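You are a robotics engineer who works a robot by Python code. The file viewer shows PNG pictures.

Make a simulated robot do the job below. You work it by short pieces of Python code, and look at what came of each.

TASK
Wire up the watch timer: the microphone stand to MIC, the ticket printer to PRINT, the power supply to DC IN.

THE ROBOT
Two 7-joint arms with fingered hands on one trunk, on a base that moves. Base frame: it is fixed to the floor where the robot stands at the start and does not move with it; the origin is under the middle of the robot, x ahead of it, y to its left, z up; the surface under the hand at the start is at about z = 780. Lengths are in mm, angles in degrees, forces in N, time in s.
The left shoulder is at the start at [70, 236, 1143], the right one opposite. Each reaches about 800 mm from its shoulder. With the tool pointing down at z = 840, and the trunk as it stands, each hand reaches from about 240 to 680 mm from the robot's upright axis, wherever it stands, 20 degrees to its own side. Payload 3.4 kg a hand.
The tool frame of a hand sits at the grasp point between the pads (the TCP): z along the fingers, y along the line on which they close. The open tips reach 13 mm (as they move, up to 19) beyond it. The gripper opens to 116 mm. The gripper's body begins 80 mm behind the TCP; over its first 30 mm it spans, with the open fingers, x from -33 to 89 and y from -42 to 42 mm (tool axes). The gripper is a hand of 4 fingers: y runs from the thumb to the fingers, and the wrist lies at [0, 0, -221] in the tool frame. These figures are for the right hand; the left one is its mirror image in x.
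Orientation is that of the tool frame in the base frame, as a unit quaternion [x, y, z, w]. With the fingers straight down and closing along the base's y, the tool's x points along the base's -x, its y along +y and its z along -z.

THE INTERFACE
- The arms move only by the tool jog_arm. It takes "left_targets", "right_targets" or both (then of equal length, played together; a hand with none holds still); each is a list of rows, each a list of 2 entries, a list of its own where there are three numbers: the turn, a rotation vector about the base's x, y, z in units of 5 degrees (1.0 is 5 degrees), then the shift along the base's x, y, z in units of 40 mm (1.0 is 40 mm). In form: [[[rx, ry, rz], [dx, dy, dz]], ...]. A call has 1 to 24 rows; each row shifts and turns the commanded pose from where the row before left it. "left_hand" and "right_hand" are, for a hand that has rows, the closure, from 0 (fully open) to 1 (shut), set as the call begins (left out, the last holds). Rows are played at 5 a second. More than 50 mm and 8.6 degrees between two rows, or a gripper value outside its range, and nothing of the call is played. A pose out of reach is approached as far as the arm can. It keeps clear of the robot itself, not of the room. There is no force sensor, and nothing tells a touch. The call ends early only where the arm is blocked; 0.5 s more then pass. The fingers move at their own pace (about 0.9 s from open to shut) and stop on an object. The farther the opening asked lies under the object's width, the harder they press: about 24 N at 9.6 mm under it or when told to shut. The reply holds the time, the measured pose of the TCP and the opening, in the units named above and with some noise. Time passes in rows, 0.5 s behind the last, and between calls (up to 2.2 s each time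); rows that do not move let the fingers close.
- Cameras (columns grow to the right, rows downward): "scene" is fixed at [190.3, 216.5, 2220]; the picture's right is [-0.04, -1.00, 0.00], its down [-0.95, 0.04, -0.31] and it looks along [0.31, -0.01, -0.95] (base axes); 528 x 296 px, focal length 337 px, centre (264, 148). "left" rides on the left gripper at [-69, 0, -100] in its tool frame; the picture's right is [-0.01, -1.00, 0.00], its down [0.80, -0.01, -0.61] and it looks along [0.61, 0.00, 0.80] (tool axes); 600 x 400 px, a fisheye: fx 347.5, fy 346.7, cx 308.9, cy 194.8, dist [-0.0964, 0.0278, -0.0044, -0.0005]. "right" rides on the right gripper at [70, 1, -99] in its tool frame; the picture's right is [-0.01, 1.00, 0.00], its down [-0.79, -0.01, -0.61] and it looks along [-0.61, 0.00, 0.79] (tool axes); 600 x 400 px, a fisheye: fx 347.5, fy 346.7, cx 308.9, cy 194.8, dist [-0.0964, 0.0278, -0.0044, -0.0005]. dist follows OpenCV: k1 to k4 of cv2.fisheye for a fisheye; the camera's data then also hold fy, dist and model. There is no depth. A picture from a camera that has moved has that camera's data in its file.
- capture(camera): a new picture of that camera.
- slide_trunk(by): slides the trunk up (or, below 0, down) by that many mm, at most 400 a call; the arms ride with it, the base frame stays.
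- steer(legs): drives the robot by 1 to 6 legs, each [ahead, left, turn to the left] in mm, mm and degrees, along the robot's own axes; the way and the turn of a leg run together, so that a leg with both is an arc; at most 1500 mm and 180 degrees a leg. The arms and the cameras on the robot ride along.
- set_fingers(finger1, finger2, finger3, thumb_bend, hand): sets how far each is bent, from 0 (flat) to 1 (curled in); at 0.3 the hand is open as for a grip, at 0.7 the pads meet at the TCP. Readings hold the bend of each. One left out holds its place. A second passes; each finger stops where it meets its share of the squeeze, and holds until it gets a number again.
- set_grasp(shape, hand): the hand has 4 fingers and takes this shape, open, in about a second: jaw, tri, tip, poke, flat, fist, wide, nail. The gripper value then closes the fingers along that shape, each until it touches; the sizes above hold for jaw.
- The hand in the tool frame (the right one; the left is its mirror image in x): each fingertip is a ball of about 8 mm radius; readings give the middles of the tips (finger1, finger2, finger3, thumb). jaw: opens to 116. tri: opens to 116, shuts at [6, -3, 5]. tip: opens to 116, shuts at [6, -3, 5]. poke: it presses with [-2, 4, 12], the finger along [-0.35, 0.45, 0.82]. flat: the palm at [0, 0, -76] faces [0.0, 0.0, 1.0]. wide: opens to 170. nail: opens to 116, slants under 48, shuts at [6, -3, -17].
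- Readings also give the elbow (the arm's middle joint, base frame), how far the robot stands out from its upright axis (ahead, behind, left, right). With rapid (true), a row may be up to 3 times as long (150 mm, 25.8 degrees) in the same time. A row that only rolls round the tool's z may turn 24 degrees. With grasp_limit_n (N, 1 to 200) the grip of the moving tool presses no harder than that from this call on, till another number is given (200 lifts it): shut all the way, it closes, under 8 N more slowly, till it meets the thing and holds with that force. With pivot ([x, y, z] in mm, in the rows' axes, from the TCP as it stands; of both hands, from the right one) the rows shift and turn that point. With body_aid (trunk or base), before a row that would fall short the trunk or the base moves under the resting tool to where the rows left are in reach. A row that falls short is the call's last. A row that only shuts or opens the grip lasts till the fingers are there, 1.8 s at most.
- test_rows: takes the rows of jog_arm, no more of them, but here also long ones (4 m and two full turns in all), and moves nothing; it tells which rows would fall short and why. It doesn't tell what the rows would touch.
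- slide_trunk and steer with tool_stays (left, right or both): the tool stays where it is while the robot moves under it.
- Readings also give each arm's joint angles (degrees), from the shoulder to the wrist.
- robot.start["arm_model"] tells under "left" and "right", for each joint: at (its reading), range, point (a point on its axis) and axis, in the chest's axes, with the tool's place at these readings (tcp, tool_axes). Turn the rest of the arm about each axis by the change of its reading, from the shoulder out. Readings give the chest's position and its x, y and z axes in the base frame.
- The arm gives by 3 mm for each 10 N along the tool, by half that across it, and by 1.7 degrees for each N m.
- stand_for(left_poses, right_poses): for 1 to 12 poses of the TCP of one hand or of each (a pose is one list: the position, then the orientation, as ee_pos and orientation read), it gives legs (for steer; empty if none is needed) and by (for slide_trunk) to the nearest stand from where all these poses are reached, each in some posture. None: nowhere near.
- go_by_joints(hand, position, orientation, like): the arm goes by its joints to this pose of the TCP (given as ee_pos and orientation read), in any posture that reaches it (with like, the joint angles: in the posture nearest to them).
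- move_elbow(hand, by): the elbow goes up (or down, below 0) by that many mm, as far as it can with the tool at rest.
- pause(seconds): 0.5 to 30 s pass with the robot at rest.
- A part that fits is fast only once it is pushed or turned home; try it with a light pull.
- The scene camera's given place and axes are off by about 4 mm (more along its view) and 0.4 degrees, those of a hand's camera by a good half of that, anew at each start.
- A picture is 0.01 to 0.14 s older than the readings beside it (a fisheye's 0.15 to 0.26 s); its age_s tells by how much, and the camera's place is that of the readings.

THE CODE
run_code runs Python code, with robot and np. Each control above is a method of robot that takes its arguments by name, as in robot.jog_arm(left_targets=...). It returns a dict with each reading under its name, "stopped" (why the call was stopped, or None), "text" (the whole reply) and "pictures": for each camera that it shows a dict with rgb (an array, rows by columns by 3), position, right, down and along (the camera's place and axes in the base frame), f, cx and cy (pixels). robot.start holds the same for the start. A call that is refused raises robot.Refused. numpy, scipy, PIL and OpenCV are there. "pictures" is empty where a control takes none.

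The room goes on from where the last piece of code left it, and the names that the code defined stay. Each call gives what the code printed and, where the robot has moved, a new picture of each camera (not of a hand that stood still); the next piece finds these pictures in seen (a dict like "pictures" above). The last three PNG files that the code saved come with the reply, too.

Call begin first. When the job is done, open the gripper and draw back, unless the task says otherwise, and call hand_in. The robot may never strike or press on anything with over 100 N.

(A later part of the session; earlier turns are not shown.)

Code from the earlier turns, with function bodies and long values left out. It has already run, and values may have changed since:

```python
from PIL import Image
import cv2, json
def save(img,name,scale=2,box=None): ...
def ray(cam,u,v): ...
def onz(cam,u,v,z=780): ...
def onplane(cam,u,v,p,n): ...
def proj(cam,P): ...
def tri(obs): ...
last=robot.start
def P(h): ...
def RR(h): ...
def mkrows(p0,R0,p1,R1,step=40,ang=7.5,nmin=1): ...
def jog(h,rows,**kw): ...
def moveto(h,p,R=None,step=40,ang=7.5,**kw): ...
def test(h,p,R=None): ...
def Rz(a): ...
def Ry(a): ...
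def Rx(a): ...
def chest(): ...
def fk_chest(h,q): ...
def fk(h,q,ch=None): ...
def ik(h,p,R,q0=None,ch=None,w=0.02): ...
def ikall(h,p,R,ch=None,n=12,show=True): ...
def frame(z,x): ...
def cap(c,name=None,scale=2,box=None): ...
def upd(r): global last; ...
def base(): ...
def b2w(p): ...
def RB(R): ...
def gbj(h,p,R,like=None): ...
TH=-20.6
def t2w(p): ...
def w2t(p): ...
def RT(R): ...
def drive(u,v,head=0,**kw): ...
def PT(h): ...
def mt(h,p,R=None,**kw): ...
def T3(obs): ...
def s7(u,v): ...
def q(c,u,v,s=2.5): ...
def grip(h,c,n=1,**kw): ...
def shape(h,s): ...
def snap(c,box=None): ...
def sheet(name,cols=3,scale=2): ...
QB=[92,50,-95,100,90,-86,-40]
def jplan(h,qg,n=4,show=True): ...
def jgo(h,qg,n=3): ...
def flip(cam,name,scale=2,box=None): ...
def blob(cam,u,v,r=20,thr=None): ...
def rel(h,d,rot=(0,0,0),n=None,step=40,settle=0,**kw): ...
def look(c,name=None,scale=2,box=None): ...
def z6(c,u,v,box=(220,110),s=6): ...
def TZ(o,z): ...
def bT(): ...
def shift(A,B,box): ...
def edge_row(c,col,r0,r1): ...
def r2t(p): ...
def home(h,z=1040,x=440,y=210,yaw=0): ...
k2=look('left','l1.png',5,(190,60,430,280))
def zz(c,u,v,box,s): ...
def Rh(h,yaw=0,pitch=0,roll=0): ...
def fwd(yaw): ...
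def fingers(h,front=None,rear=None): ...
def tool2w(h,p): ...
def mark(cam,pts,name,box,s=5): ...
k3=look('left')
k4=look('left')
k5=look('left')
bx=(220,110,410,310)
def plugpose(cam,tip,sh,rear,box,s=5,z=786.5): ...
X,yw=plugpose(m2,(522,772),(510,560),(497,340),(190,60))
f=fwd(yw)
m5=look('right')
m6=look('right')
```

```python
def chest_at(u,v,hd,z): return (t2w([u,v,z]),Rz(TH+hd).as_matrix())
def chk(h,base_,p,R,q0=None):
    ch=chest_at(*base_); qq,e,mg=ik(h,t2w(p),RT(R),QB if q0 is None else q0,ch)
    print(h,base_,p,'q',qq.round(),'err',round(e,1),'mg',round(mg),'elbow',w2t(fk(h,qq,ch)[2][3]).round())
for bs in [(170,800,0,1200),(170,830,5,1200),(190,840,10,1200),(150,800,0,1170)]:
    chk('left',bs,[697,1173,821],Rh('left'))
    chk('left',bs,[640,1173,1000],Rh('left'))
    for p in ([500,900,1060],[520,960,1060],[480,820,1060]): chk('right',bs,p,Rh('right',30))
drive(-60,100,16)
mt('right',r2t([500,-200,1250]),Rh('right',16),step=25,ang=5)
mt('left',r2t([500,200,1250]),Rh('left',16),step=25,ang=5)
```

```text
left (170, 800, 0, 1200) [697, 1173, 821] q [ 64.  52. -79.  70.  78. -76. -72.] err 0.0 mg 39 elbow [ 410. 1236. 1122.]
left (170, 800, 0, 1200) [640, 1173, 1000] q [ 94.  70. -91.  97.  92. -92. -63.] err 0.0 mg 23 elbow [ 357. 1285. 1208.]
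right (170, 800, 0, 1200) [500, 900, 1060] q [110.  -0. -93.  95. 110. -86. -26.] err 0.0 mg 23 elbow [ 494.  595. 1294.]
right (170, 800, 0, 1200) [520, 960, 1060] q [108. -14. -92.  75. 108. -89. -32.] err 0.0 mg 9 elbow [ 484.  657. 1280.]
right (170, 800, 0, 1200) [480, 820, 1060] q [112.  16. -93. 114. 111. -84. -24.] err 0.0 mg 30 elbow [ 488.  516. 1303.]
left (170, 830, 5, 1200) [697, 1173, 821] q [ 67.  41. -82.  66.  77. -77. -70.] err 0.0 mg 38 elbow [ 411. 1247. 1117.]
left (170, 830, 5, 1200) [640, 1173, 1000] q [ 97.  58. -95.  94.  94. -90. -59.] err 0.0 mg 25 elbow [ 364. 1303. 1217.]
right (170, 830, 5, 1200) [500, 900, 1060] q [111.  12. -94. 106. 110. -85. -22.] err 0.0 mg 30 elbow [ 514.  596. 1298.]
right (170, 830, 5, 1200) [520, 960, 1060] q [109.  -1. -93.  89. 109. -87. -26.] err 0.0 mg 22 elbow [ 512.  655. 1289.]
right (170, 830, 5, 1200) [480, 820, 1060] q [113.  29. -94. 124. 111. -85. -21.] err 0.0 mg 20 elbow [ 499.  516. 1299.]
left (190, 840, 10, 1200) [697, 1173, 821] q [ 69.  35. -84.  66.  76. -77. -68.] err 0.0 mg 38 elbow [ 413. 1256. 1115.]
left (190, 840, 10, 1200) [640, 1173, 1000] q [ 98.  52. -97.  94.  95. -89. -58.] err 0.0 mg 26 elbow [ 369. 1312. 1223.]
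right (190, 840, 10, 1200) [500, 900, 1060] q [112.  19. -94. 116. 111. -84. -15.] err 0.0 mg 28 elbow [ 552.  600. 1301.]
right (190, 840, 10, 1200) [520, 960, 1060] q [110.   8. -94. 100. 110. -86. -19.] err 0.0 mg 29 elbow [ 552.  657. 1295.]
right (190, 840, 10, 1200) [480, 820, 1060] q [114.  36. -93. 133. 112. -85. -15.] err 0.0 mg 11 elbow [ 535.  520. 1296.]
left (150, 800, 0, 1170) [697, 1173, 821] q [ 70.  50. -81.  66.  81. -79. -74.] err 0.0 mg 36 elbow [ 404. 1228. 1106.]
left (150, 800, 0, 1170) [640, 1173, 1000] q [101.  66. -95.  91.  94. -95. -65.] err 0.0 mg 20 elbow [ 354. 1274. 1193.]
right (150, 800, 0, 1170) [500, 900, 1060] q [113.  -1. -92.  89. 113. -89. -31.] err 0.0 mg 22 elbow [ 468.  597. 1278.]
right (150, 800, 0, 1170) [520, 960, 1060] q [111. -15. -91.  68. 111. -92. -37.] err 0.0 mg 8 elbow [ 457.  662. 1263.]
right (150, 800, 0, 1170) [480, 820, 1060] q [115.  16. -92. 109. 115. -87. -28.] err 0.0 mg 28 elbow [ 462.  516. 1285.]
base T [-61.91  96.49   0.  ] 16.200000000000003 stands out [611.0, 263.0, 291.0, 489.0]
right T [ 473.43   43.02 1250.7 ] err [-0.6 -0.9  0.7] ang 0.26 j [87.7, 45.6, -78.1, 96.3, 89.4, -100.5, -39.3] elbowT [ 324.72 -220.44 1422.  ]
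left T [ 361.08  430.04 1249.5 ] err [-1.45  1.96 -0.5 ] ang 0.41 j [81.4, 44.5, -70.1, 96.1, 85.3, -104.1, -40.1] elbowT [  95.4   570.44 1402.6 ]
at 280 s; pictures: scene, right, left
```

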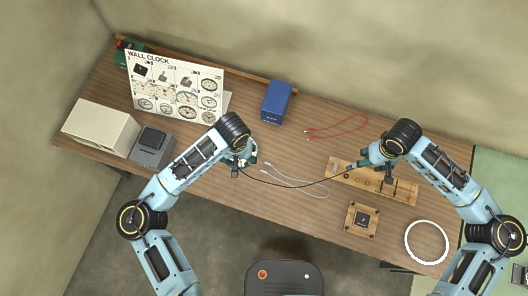

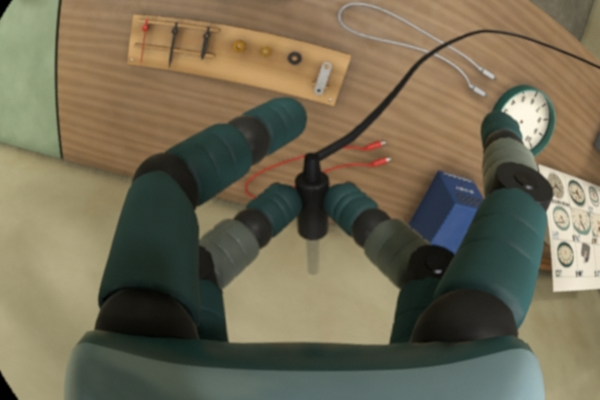

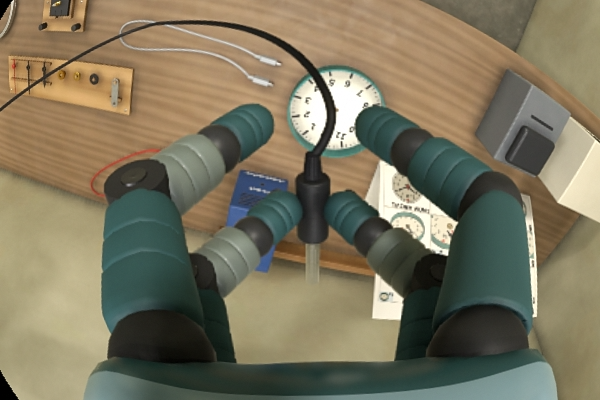

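```python
for bs in [(150,770,0,1170)]:
    chk('left',bs,[697,1173,821],Rh('left')); chk('left',bs,[650,1173,821],Rh('left')); chk('left',bs,[670,1173,1000],Rh('left'))
    chk('right',bs,[470,860,1040],Rh('right',20))
drive(-120,400,0)
drive(-120,760,0)
print(PT('left'),PT('right'),w2t(last['left_elbow']))
mt('right',[300,700,1250],Rh('right',10),step=25)
mt('left',[400,1165,1250],Rh('left',0),step=25)
mt('right',[230,840,1250],Rh('right',20),step=25)
```

```text
left (150, 770, 0, 1170) [697, 1173, 821] q [ 69.  51. -80.  62.  81. -79. -79.] err 0.0 mg 36 elbow [ 400. 1202. 1106.]
left (150, 770, 0, 1170) [650, 1173, 821] q [ 66.  62. -79.  79.  81. -78. -73.] err 0.0 mg 37 elbow [ 360. 1235. 1112.]
left (150, 770, 0, 1170) [670, 1173, 1000] q [100.  61. -95.  78.  94. -95. -73.] err 0.0 mg 20 elbow [ 372. 1233. 1195.]
right (150, 770, 0, 1170) [470, 860, 1040] q [112.   2. -92.  98. 112. -86. -15.] err 0.0 mg 25 elbow [ 471.  555. 1273.]
base T [-124.76  393.03    0.  ] 0.10000000000000142 stands out [550.0, 263.0, 480.0, 483.0]
base T [-115.99  756.24    0.  ] 0.20000000000000284 stands out [549.0, 263.0, 478.0, 485.0]
[ 379.99  955.28 1251.  ] [ 378.95  554.16 1251.9 ] [ 161.77 1164.37 1401.8 ]
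right T [ 298.71  704.55 1248.9 ] err [-1.29  4.55 -1.1 ] ang 0.18 j [86.5, 28.1, -77.7, 106.4, 90.0, -101.1, -21.9] elbowT [ 206.48  417.01 1412.1 ]
left T [ 399.27 1163.47 1249.2 ] err [-0.73 -1.53 -0.8 ] ang 0.12 j [79.3, 61.7, -66.0, 80.3, 82.4, -103.4, -73.4] elbowT [ 103.72 1221.6  1408.2 ]
right T [ 233.13  839.5  1251.2 ] err [ 3.13 -0.5   1.2 ] ang 0.48 j [89.7, 2.5, -79.3, 97.8, 90.6, -100.6, -14.6] elbowT [ 225.41  536.62 1419.7 ]
at 295 s; pictures: scene, right, left
```

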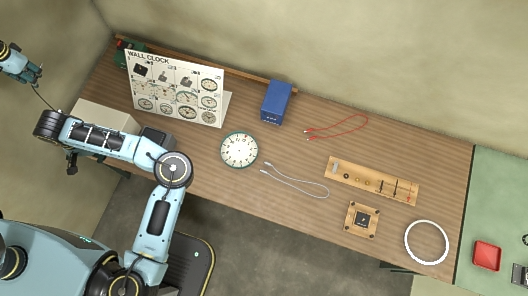

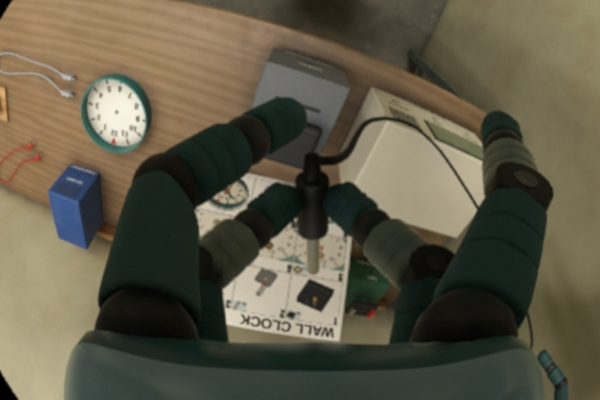

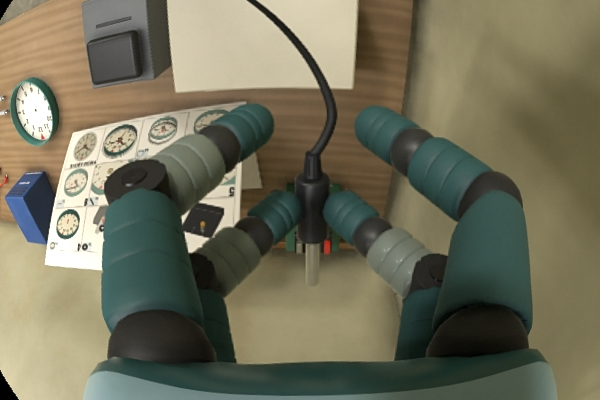

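```python
drive(50,765,0)
print(PT('left'),PT('right'),w2t(last['left_elbow']))
upd(robot.slide_trunk(by=-150))
save(look('scene')['rgb'],'s1.png',5,(0,20,240,220))
```

```text
base T [ 47.27 761.85   0.  ] -0.5999999999999979 stands out [561.0, 263.0, 533.0, 291.0]
[ 568.07 1166.88 1250.2 ] [ 397.59  843.1  1251.5 ] [ 272.75 1228.09 1402.9 ]
at 301 s; pictures: scene, right, left, s1.png
```

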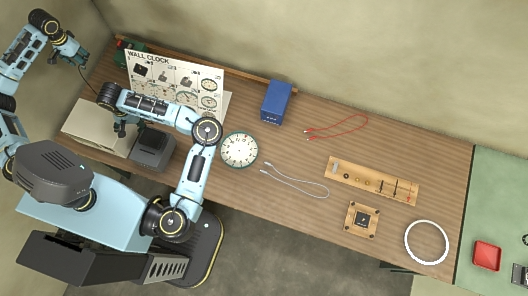

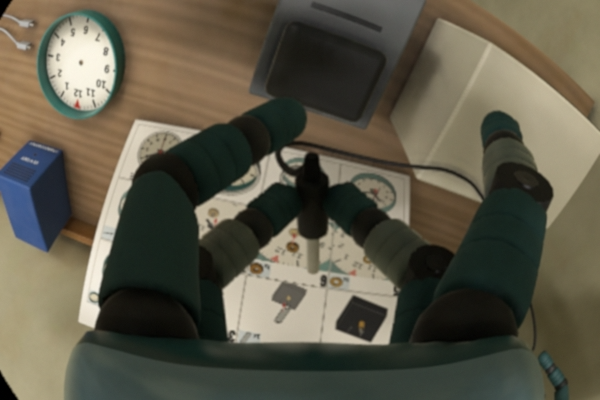

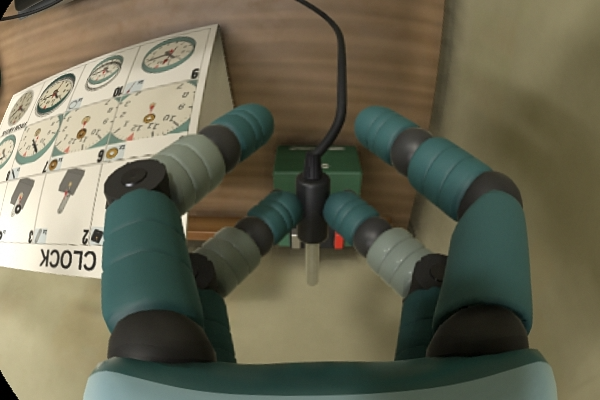

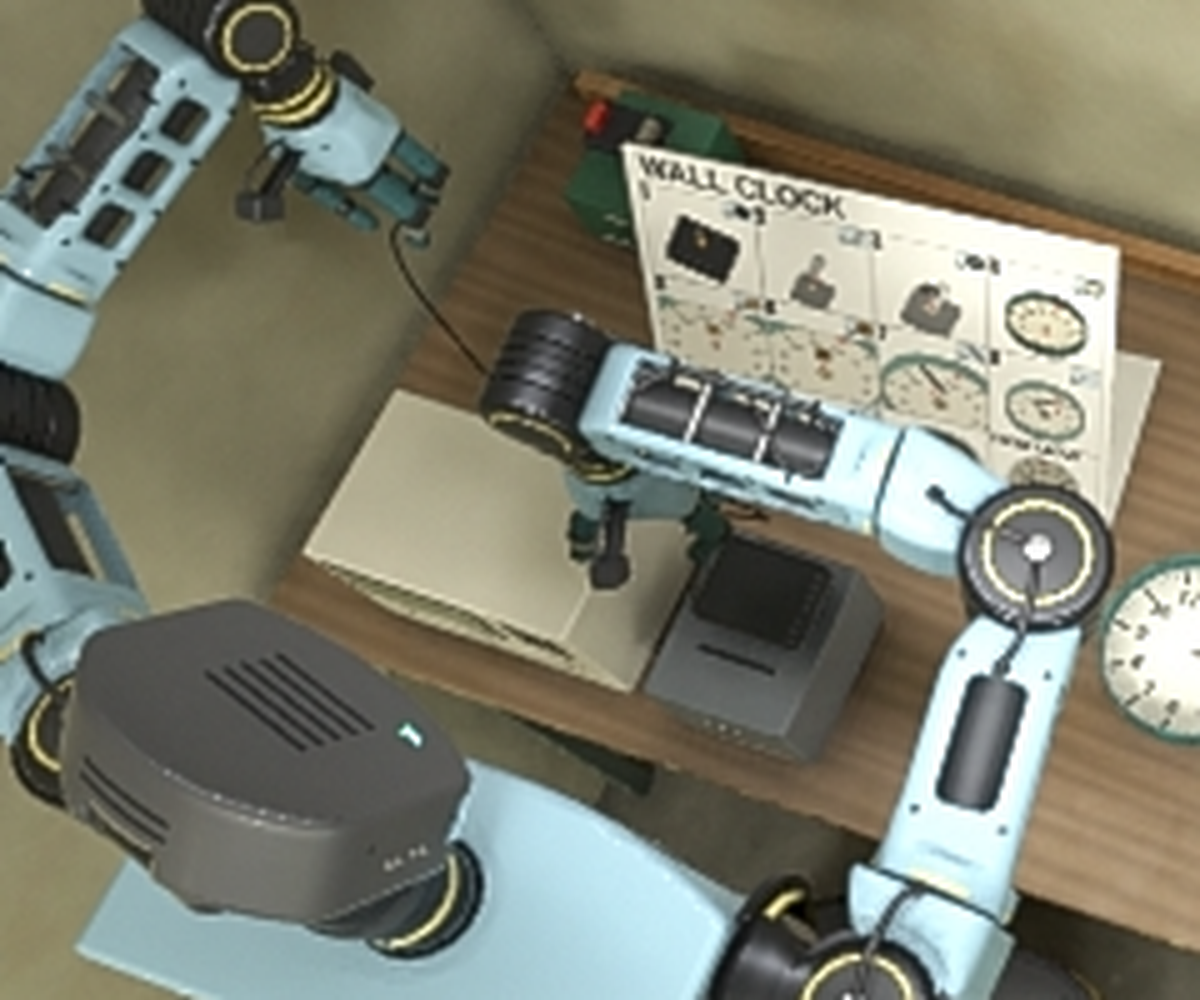

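```python
rel('right',(-20,0,20))
drive(150,765,0)
upd(robot.slide_trunk(by=-70))
print(PT('left'),PT('right'),w2t(last['left_elbow']),last['chest position'],last['stands out'])
mt('left',[650,1173,900],Rh('left'),step=25)
n1=look('left','l1.png',2)
```

```text
base T [150.69 768.67   0.  ] 0.0 stands out [565.0, 263.0, 533.0, 291.0]
[ 666.82 1175.58 1030.2 ] [ 480.31  849.83 1051.4 ] [ 371.14 1230.35 1185.5 ] [414.4, 665.5, 1191.8] [562.0, 263.0, 532.0, 292.0]
left T [ 649.38 1172.23  898.7 ] err [-0.62 -0.77 -1.3 ] ang 0.24 j [67.9, 65.2, -72.8, 85.1, 81.1, -86.2, -71.2] elbowT [ 350.55 1240.24 1145.8 ]
at 307 s; pictures: scene, right, left, l1.png
```

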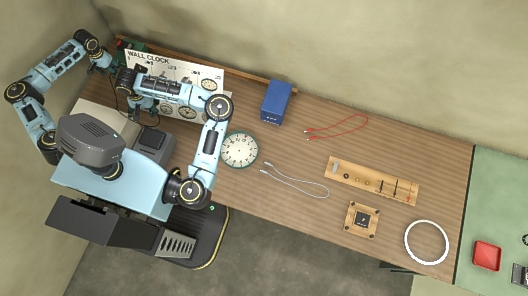

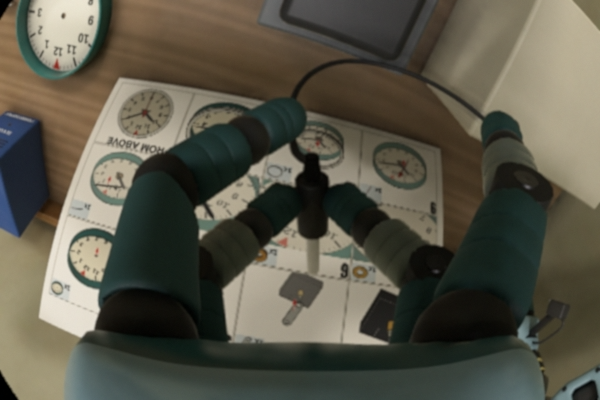

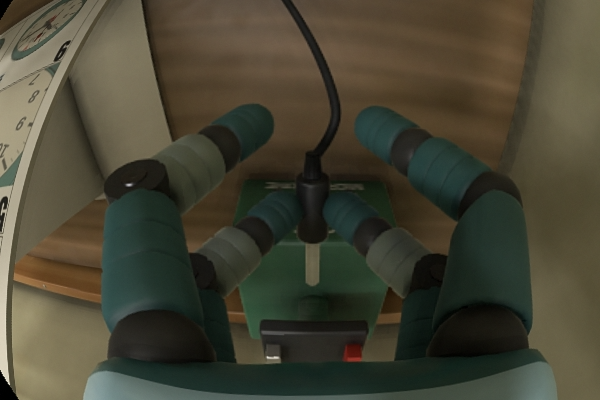

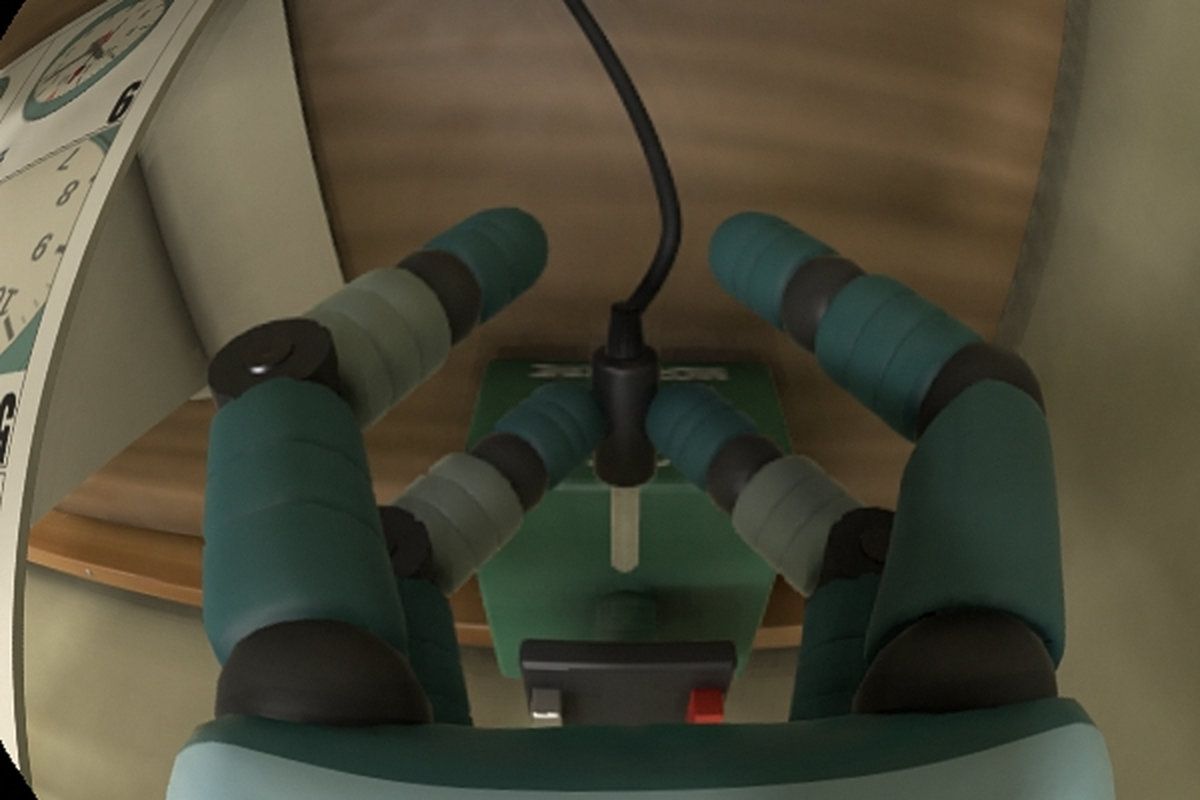

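```python
V=[]
for p in [(650,1160,870),(650,1160,825),(625,1160,825),(655,1160,812)]:
    mt('left',p,Rh('left'),step=15); V.append(look('left'))
save(np.vstack([np.hstack([k['rgb'][170:370,210:450] for k in V[i:i+2]]) for i in (0,2)]),'l1.png',3)
```

```text
left T [ 649.95 1161.34  870.6 ] err [-0.05  1.34  0.6 ] ang 0.5 j [65.2, 63.3, -73.8, 84.6, 79.7, -82.9, -70.2] elbowT [ 357.03 1236.91 1137.2 ]
left T [ 649.86 1157.03  826.9 ] err [-0.14 -2.97  1.9 ] ang 0.32 j [61.7, 60.6, -76.5, 80.6, 78.5, -76.6, -70.5] elbowT [ 360.9  1230.03 1126.  ]
left T [ 624.32 1161.32  822.9 ] err [-0.68  1.32 -2.1 ] ang 0.37 j [59.4, 65.9, -76.5, 87.9, 77.9, -74.6, -67.9] elbowT [ 340.31 1243.87 1131.1 ]
left T [ 655.02 1159.5   813.1 ] err [ 0.02 -0.5   1.1 ] ang 0.27 j [60.3, 58.7, -76.1, 77.5, 77.7, -75.2, -71.6] elbowT [ 368.27 1222.65 1118.9 ]
at 314 s; pictures: scene, left, l1.png
```

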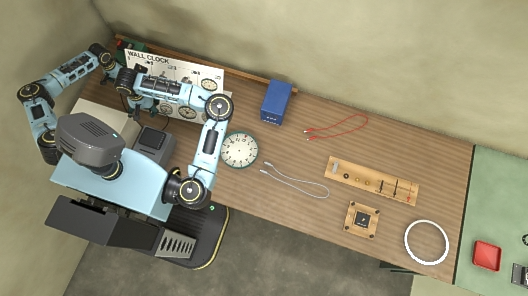

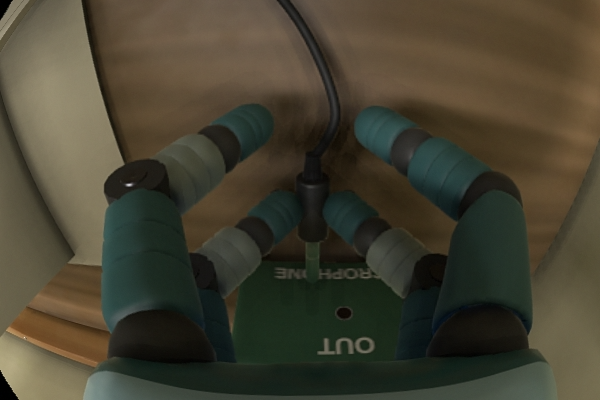

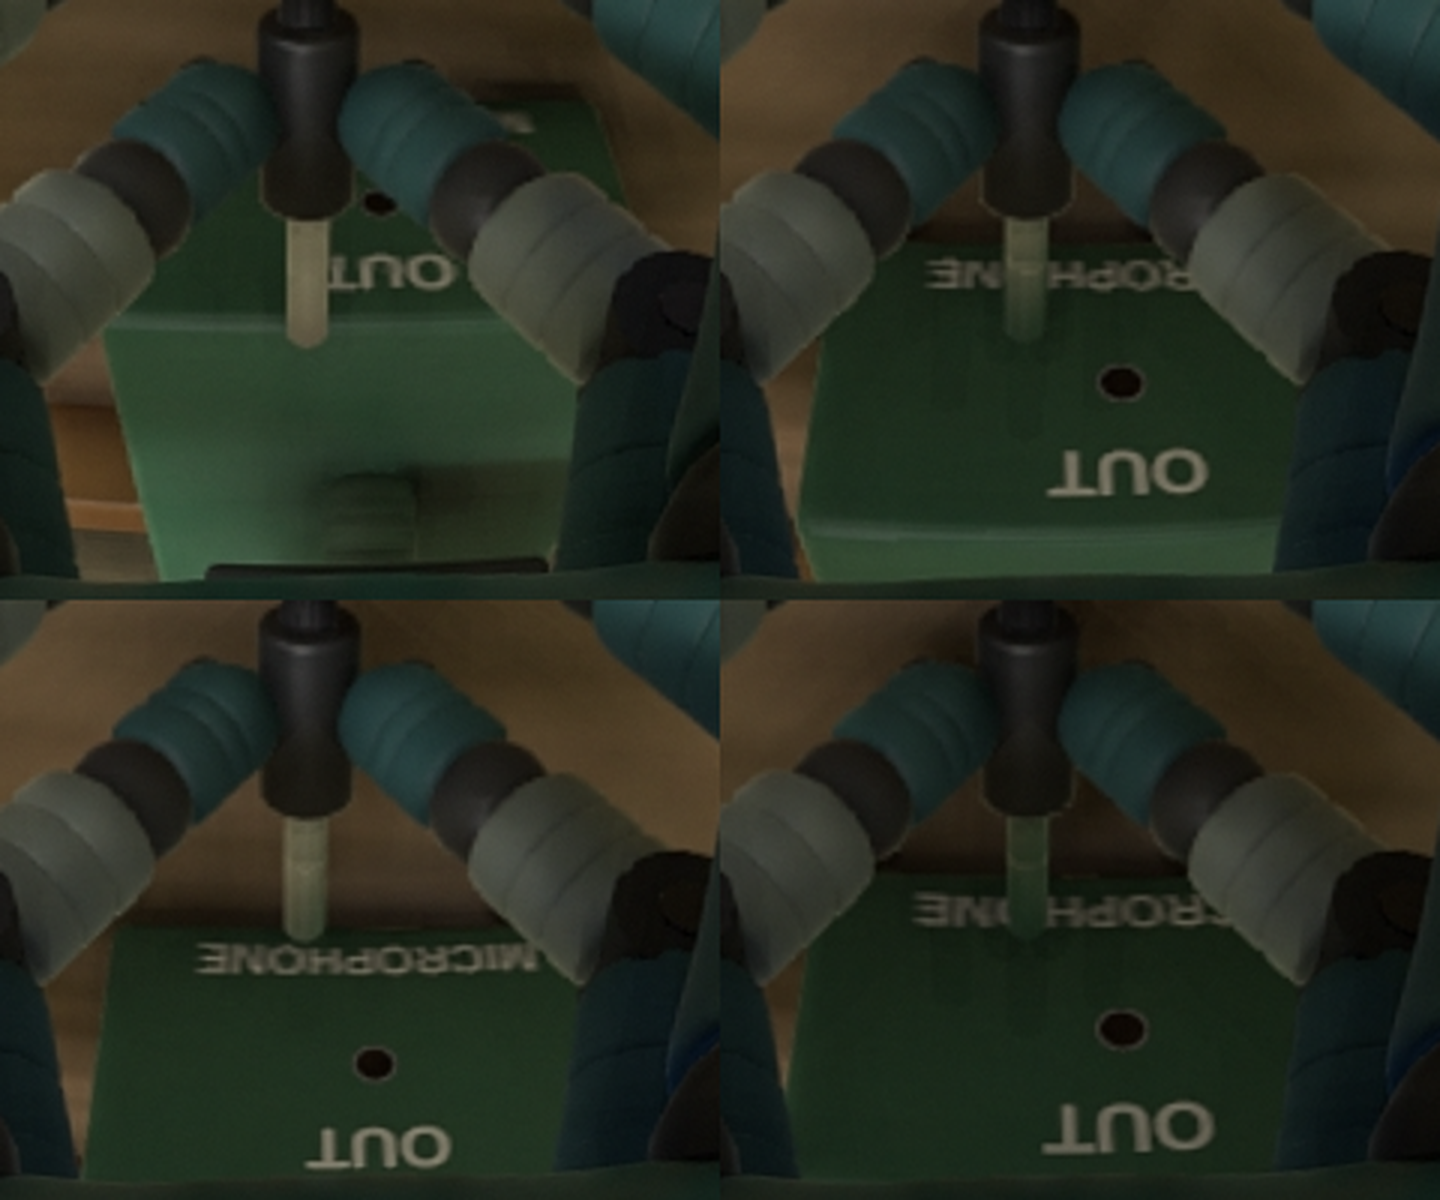

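```python
def hole(cam,u,v,r=12,ch=1):
    c=dict(cam); c['rgb']=cam['rgb'][:,:,[ch]*3]
    return blob(c,u,v,r)
obs=[]
for c,(u,v) in zip(V,[(336.5,237.2),(343.5,297.5),(334.8,324.2),(343.7,313)]):
    if c is V[0]: uv,ar=np.array([u,v])-0.3,0
    else: uv,ar=hole(c,u,v)
    print(uv,ar); obs.append((c,*uv))
print(T3(obs),T3(obs[1:]))
def C2W(cam): return np.c_[cam['right'],cam['down'],cam['along']]
def tocam(cam,pw): return C2W(cam).T@(pw-cam['position'])
def fromcam(cam,pc): return cam['position']+C2W(cam)@pc
# plug on the table in k5
for z in (786.5,):
    for nm,(u,v) in dict(tip=(220+372/4,110+676/4),sh=(220+372/4,110+497/4),rear=(220+374/4,110+285/4),relief=(220+374/4,110+192/4)).items():
        pw=onz(k5,u-.4,v-.4,z); print(nm,tocam(k5,pw),w2t(pw))
print(w2t(k5['position']))
print('table tri A rear', T3([zz(k2,437,382,(190,60),5),zz(k3,604,490,(190,60),5),zz(k4,622,515,(190,80),5)]))
print('table tri A tip', T3([zz(k2,550,806,(190,60),5),zz(k3,605,963,(190,60),5),zz(k4,620,1000,(190,80),5)]))
a=V[3]['rgb'][140:340,260:380].astype(float); save(np.clip(a*3.2,0,255).astype(np.uint8),'l1.png',6)
```

```text
[336.2 236.9] 0
[343.3  297.11] 97.04054054054055
[334.39 324.17] 83.71428571428572
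[343.62 312.6 ] 114.95161290322582
(array([ 728.06, 1177.25,  821.67]), [0.4, 0.6, 1.1, 1.5]) (array([ 724.9 , 1176.74,  823.72]), [0.8, 0.8, 1.6])
tip [  1.85  42.11 169.86] [720.08 -11.77 786.5 ]
sh [  1.61  17.06 150.69] [726.46 -42.66 786.5 ]
rear [  1.61  -5.38 133.52] [731.96 -70.38 786.5 ]
relief [  1.54 -13.71 127.14] [734.07 -80.66 786.5 ]
[ 748.44 -145.47  895.8 ]
table tri A rear (array([730.19, -72.73, 788.1 ]), [0.7, 0.7, 0.5])
table tri A tip (array([719.14, -18.71, 790.35]), [0.8, 0.4, 0.8])
at 314 s; pictures: l1.png
```

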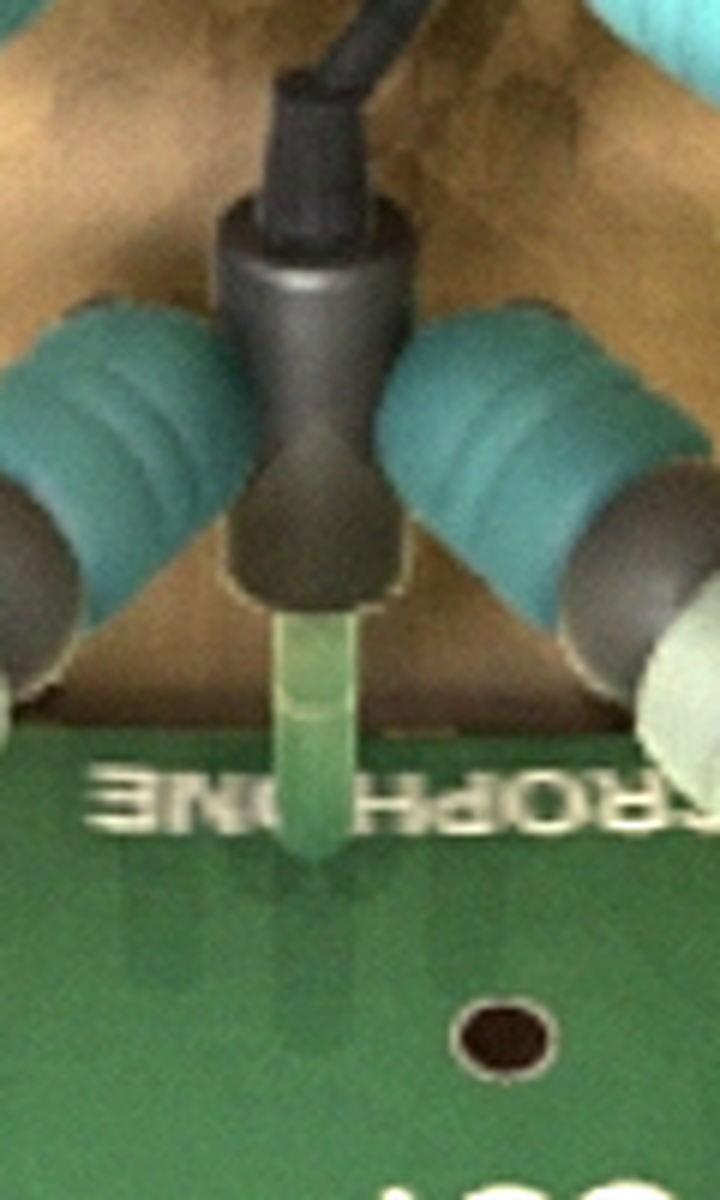

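```python
e1=TZ((V[2],210+117/3,170+327/3),781);e2=TZ((V[2],210+490/3,170+331/3),781)
print('bottom edge',e1,e2,np.degrees(np.arctan2(-(e2-e1)[0],(e2-e1)[1])))
SOCK=np.array([728,1177.2,821.7])
def bright(cam,name,box=(260,140,380,340),s=6,g=None,pts=()):
    a=cam['rgb'][box[1]:box[3],box[0]:box[2]].astype(float)
    g=g or 200/np.percentile(a,97)
    a=np.array(Image.fromarray(np.clip(a*g,0,255).astype(np.uint8)).resize(((box[2]-box[0])*s,(box[3]-box[1])*s),Image.LANCZOS))
    for p in pts:
        u,v=proj(cam,p); cv2.drawMarker(a,(int((u-box[0]+.5)*s),int((v-box[1]+.5)*s)),(0,255,255),cv2.MARKER_CROSS,10,1)
    if name: Image.fromarray(a).save(name)
    return a
c=V[3]
print('cam',w2t(c['position']),'plug axis dir',w2t(C2W(c)@(np.array([1.85,42.11,169.86])-[1.61,-5.38,133.52]))/59.8)
print('tip now',w2t(fromcam(c,np.array([1.85,42.11,169.86]))))
rel('left',(-2,17,13),step=8,settle=2)
c=look('left'); print(PT('left'),w2t(fromcam(c,np.array([1.85,42.11,169.86]))),w2t(fromcam(c,np.array([1.61,5,141.5]))))
bright(c,'l1.png',pts=[t2w(SOCK)]);
```

```text
bottom edge [ 739.47 1122.13  781.  ] [ 740.26 1205.53  781.  ] -0.5384278363587612
cam [ 586.7  1160.21  911.5 ] plug axis dir [ 1.    0.01 -0.  ]
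tip now [ 723.25 1162.99  802.05]
[ 654.02 1176.65  824.1 ] [ 722.02 1179.15  815.36] [ 675.32 1178.5   815.34]
at 315 s; pictures: scene, left, l1.png
```

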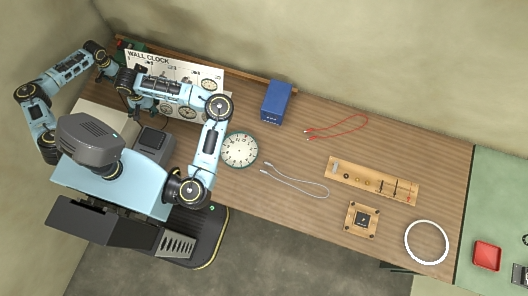

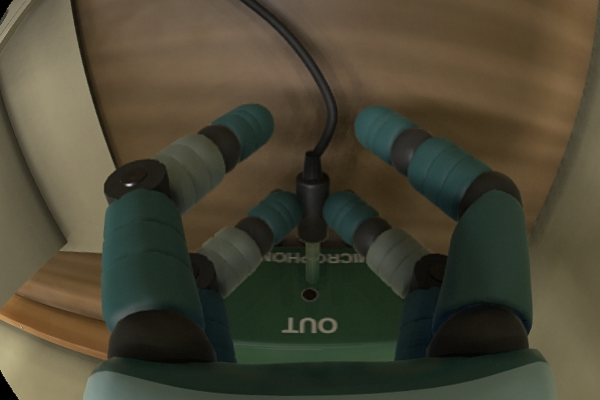

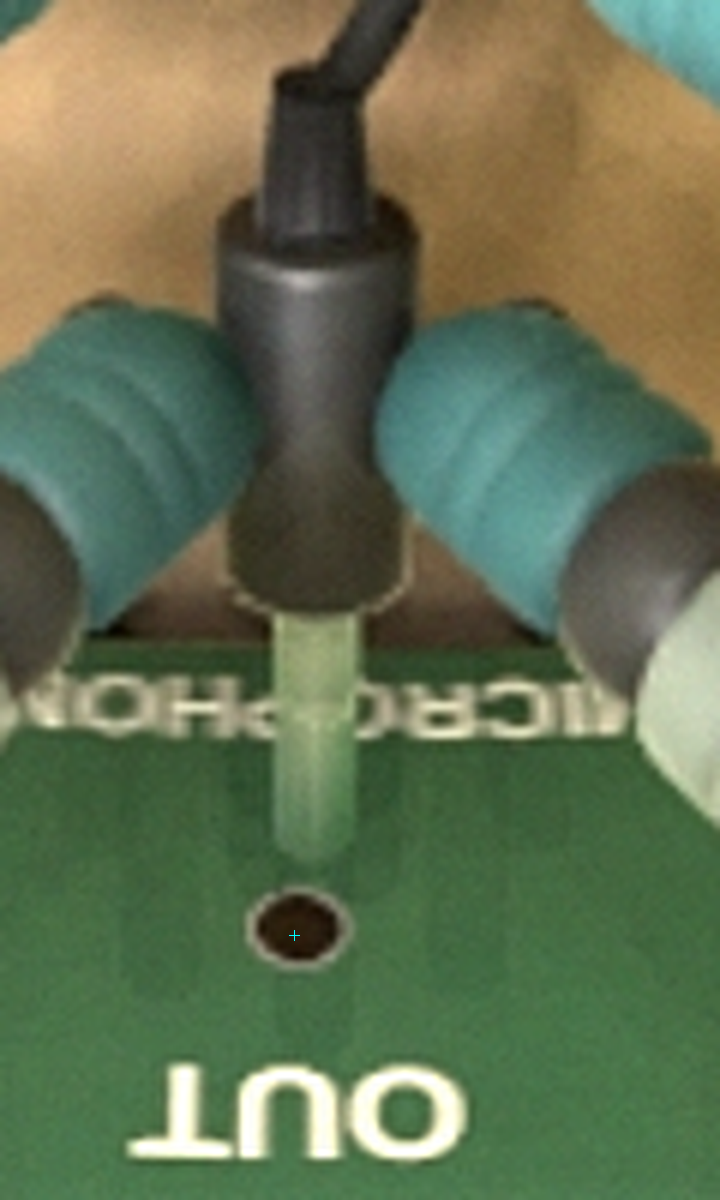

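```python
def step(h,d,name=None,rot=(0,0,0),box=(270,220,355,330),s=8,n=None,st=3):
    rel(h,d,rot=rot,n=n,step=st,settle=1); c=look(h)
    print('cmd',d,'T',PT(h),'cam',w2t(c['position']),'tips',np.array(last[h+'_fingertips'])[1:3].ravel())
    return c
def strip(cs,name,box=(270,200,355,330),s=5):
    Image.fromarray(np.hstack([bright(c,None,box,s) for c in cs])).save(name)
cA=step('left',(3,-1.3,2)); cB=step('left',(3,0,0))
strip([c,cA,cB],'l1.png',s=6)
```

```text
cmd (3, -1.3, 2) T [ 656.44 1174.78  825.7 ] cam [ 587.83 1175.7   925.5 ] tips [ 19.4  11.6   5.1  18.9 -11.2   5.2]
cmd (3, 0, 0) T [ 659.47 1174.1   827.2 ] cam [ 591.86 1176.04  927.1 ] tips [ 19.4  11.6   5.1  18.9 -11.2   5.2]
at 318 s; pictures: scene, left, l1.png
```

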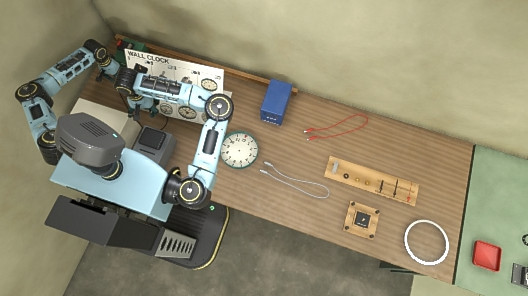

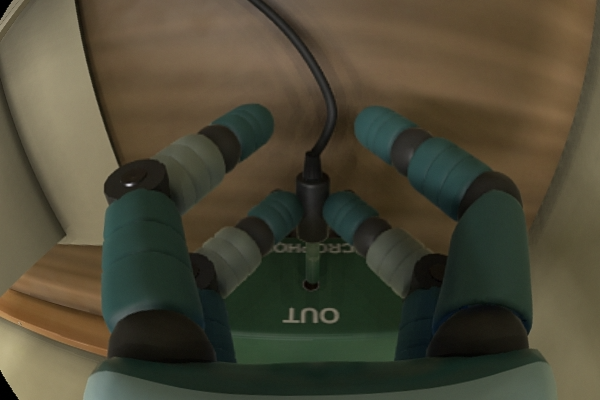

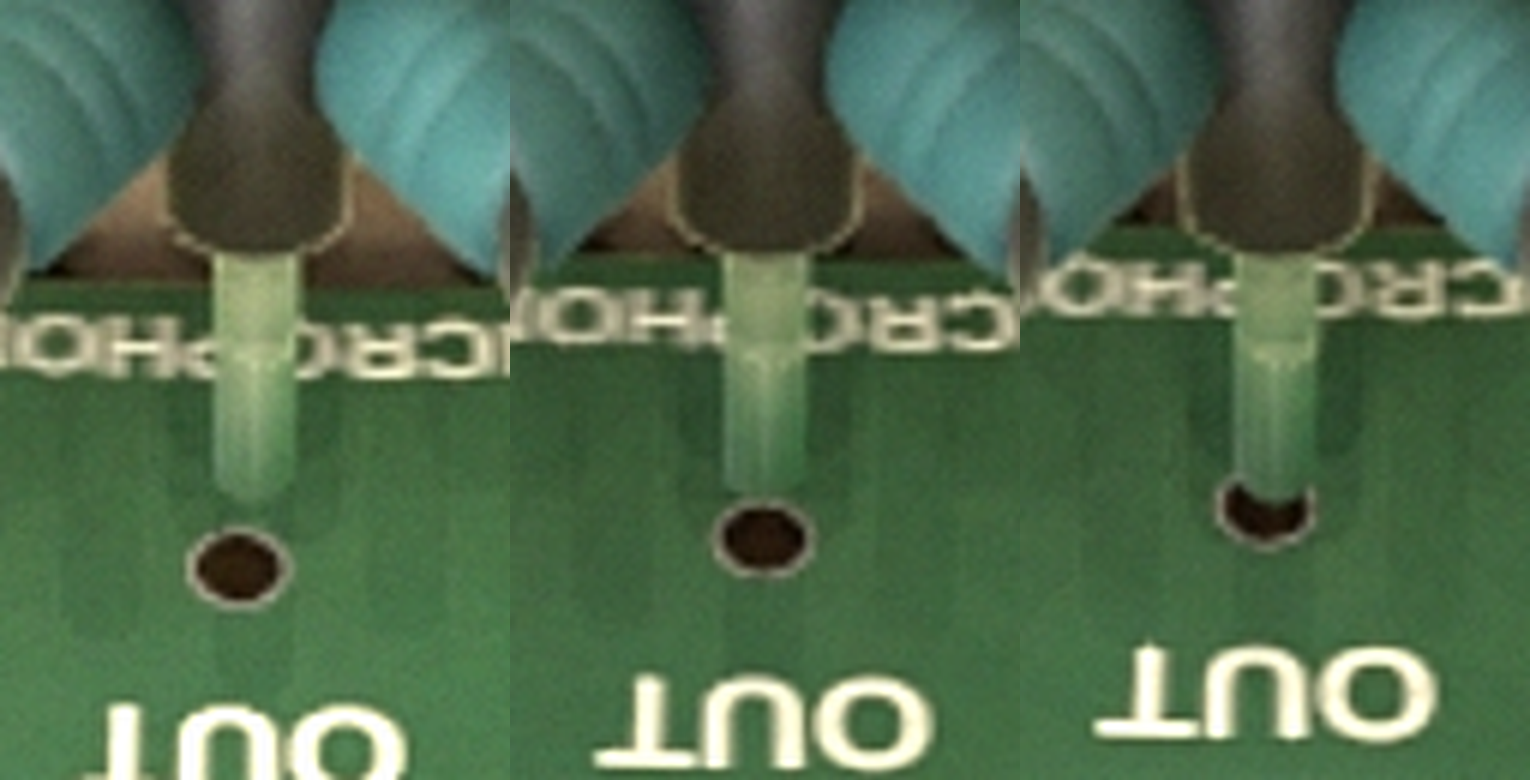

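```python
cs=[step('left',(2,-0.7,0)),step('left',(3,0,0)),step('left',(3,0,0))]
strip(cs,'l1.png',s=6)
```

```text
cmd (2, -0.7, 0) T [ 660.86 1173.24  825.8 ] cam [ 593.42 1174.17  927.  ] tips [ 19.4  11.6   5.1  18.9 -11.2   5.2]
cmd (3, 0, 0) T [ 664.13 1173.93  826.5 ] cam [ 597.05 1173.61  927.  ] tips [ 19.4  11.6   5.1  18.9 -11.2   5.2]
cmd (3, 0, 0) T [ 666.36 1174.24  826.7 ] cam [ 599.68 1175.13  926.9 ] tips [ 19.4  11.6   5.1  18.9 -11.2   5.2]
at 321 s; pictures: scene, left, l1.png
```

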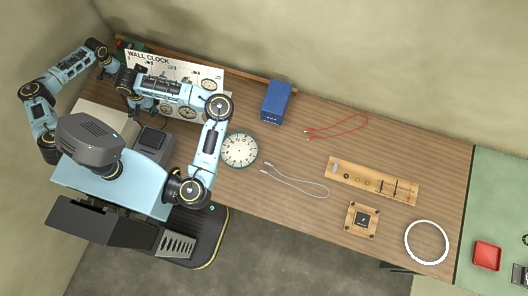

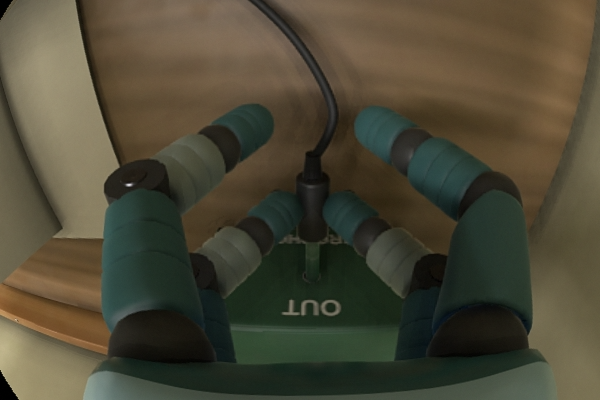

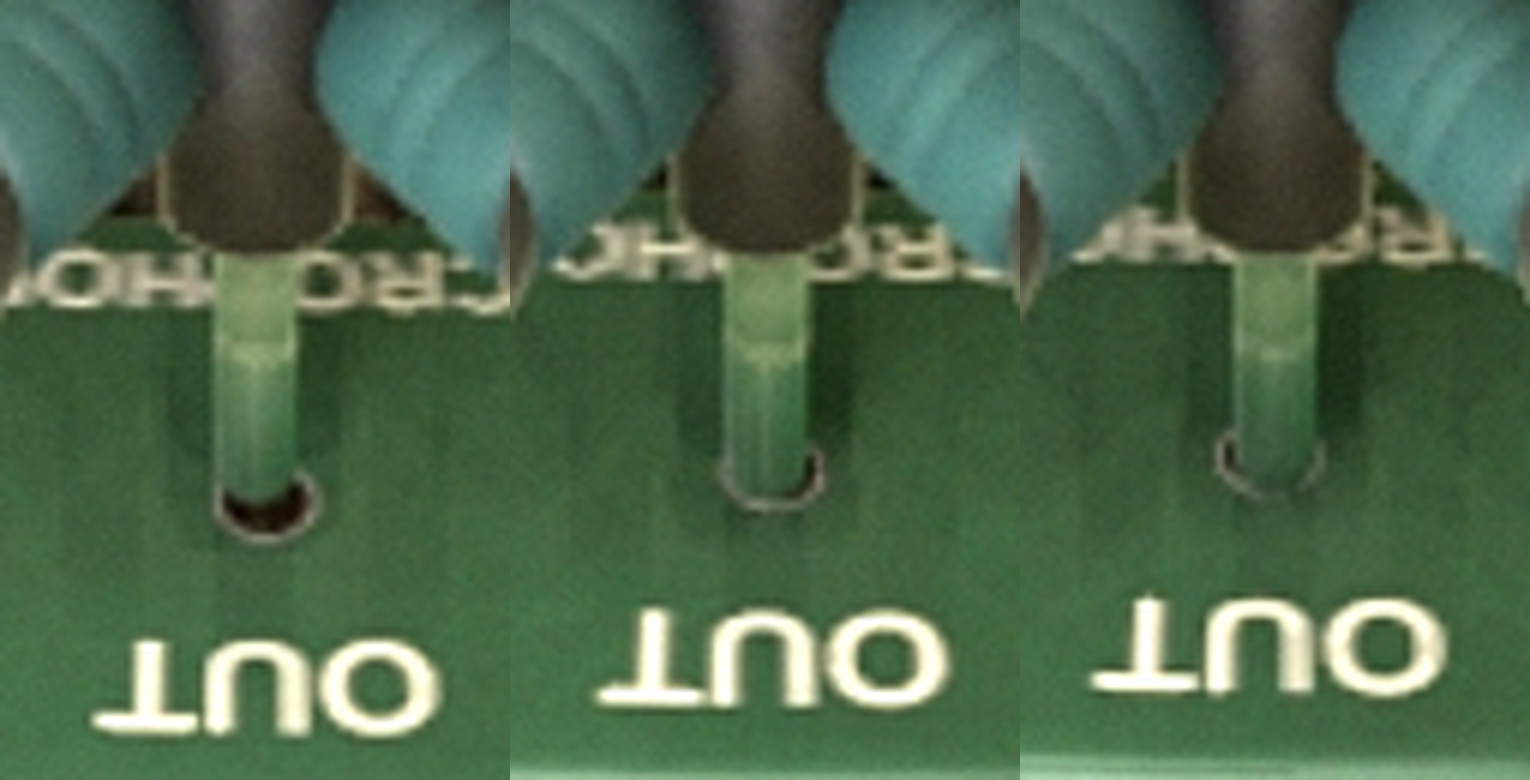

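```python
cs=[step('left',(0,0,-1.2)),step('left',(2,0,0)),step('left',(2,0,0))]
strip(cs,'l1.png',box=(280,230,345,320),s=8)
```

```text
cmd (0, 0, -1.2) T [ 667.53 1174.25  824.9 ] cam [ 600.64 1174.85  925.7 ] tips [ 19.4  11.6   5.1  18.9 -11.2   5.2]
cmd (2, 0, 0) T [ 669.99 1175.39  825.9 ] cam [ 601.95 1176.2   925.8 ] tips [ 19.4  11.6   5.1  18.9 -11.2   5.2]
cmd (2, 0, 0) T [ 671.98 1174.64  825.7 ] cam [ 604.01 1175.26  925.4 ] tips [ 19.4  11.6   5.1  18.9 -11.2   5.2]
at 325 s; pictures: scene, left, l1.png
```

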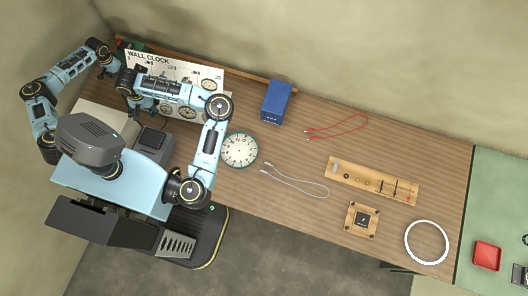

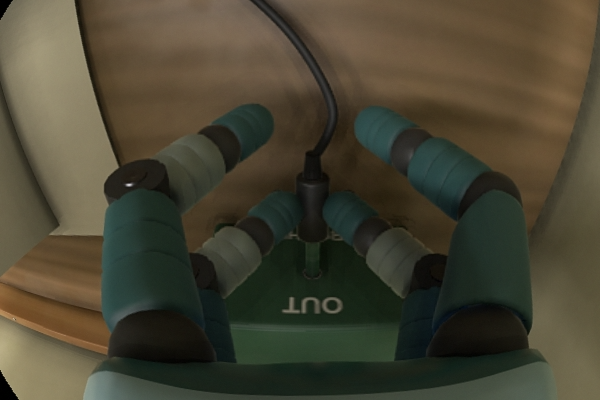

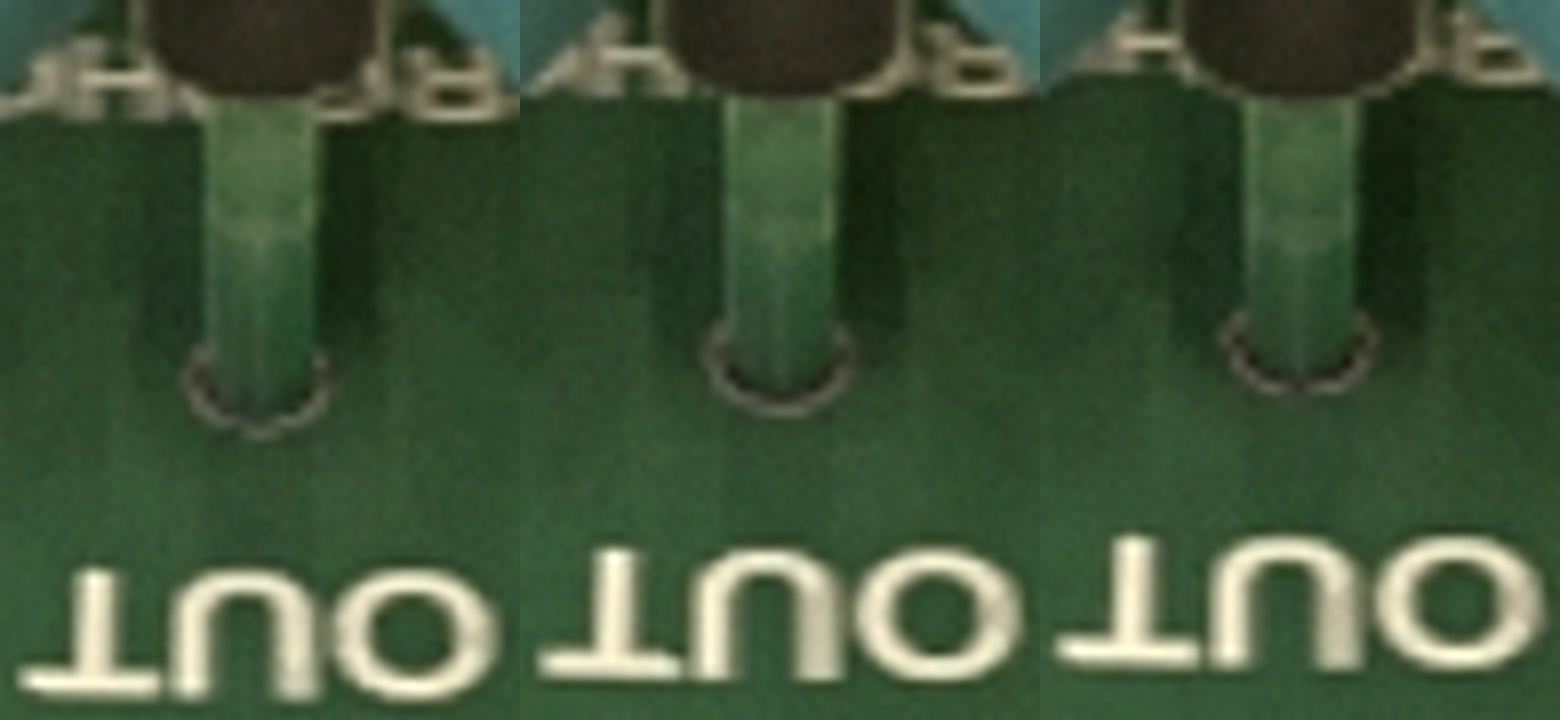

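```python
cs=[step('left',(5,0,0.5)),step('left',(5,0,0.5)),step('left',(5,0,0.3))]
strip(cs,'l1.png',box=(265,145,360,320),s=5)
```

```text
cmd (5, 0, 0.5) T [ 675.26 1174.16  826.3 ] cam [ 608.67 1175.09  925.8 ] tips [ 19.4  11.6   5.1  18.9 -11.2   5.2]
cmd (5, 0, 0.5) T [ 679.91 1175.7   828.3 ] cam [ 612.31 1175.07  928.4 ] tips [ 20.2  11.6   5.6  18.9 -11.2   5.2]
cmd (5, 0, 0.3) T [ 685.71 1175.63  829.  ] cam [ 617.22 1175.95  928.8 ] tips [ 19.3   9.5   4.4  18.  -10.1   4.5]
at 328 s; pictures: scene, left, l1.png
```

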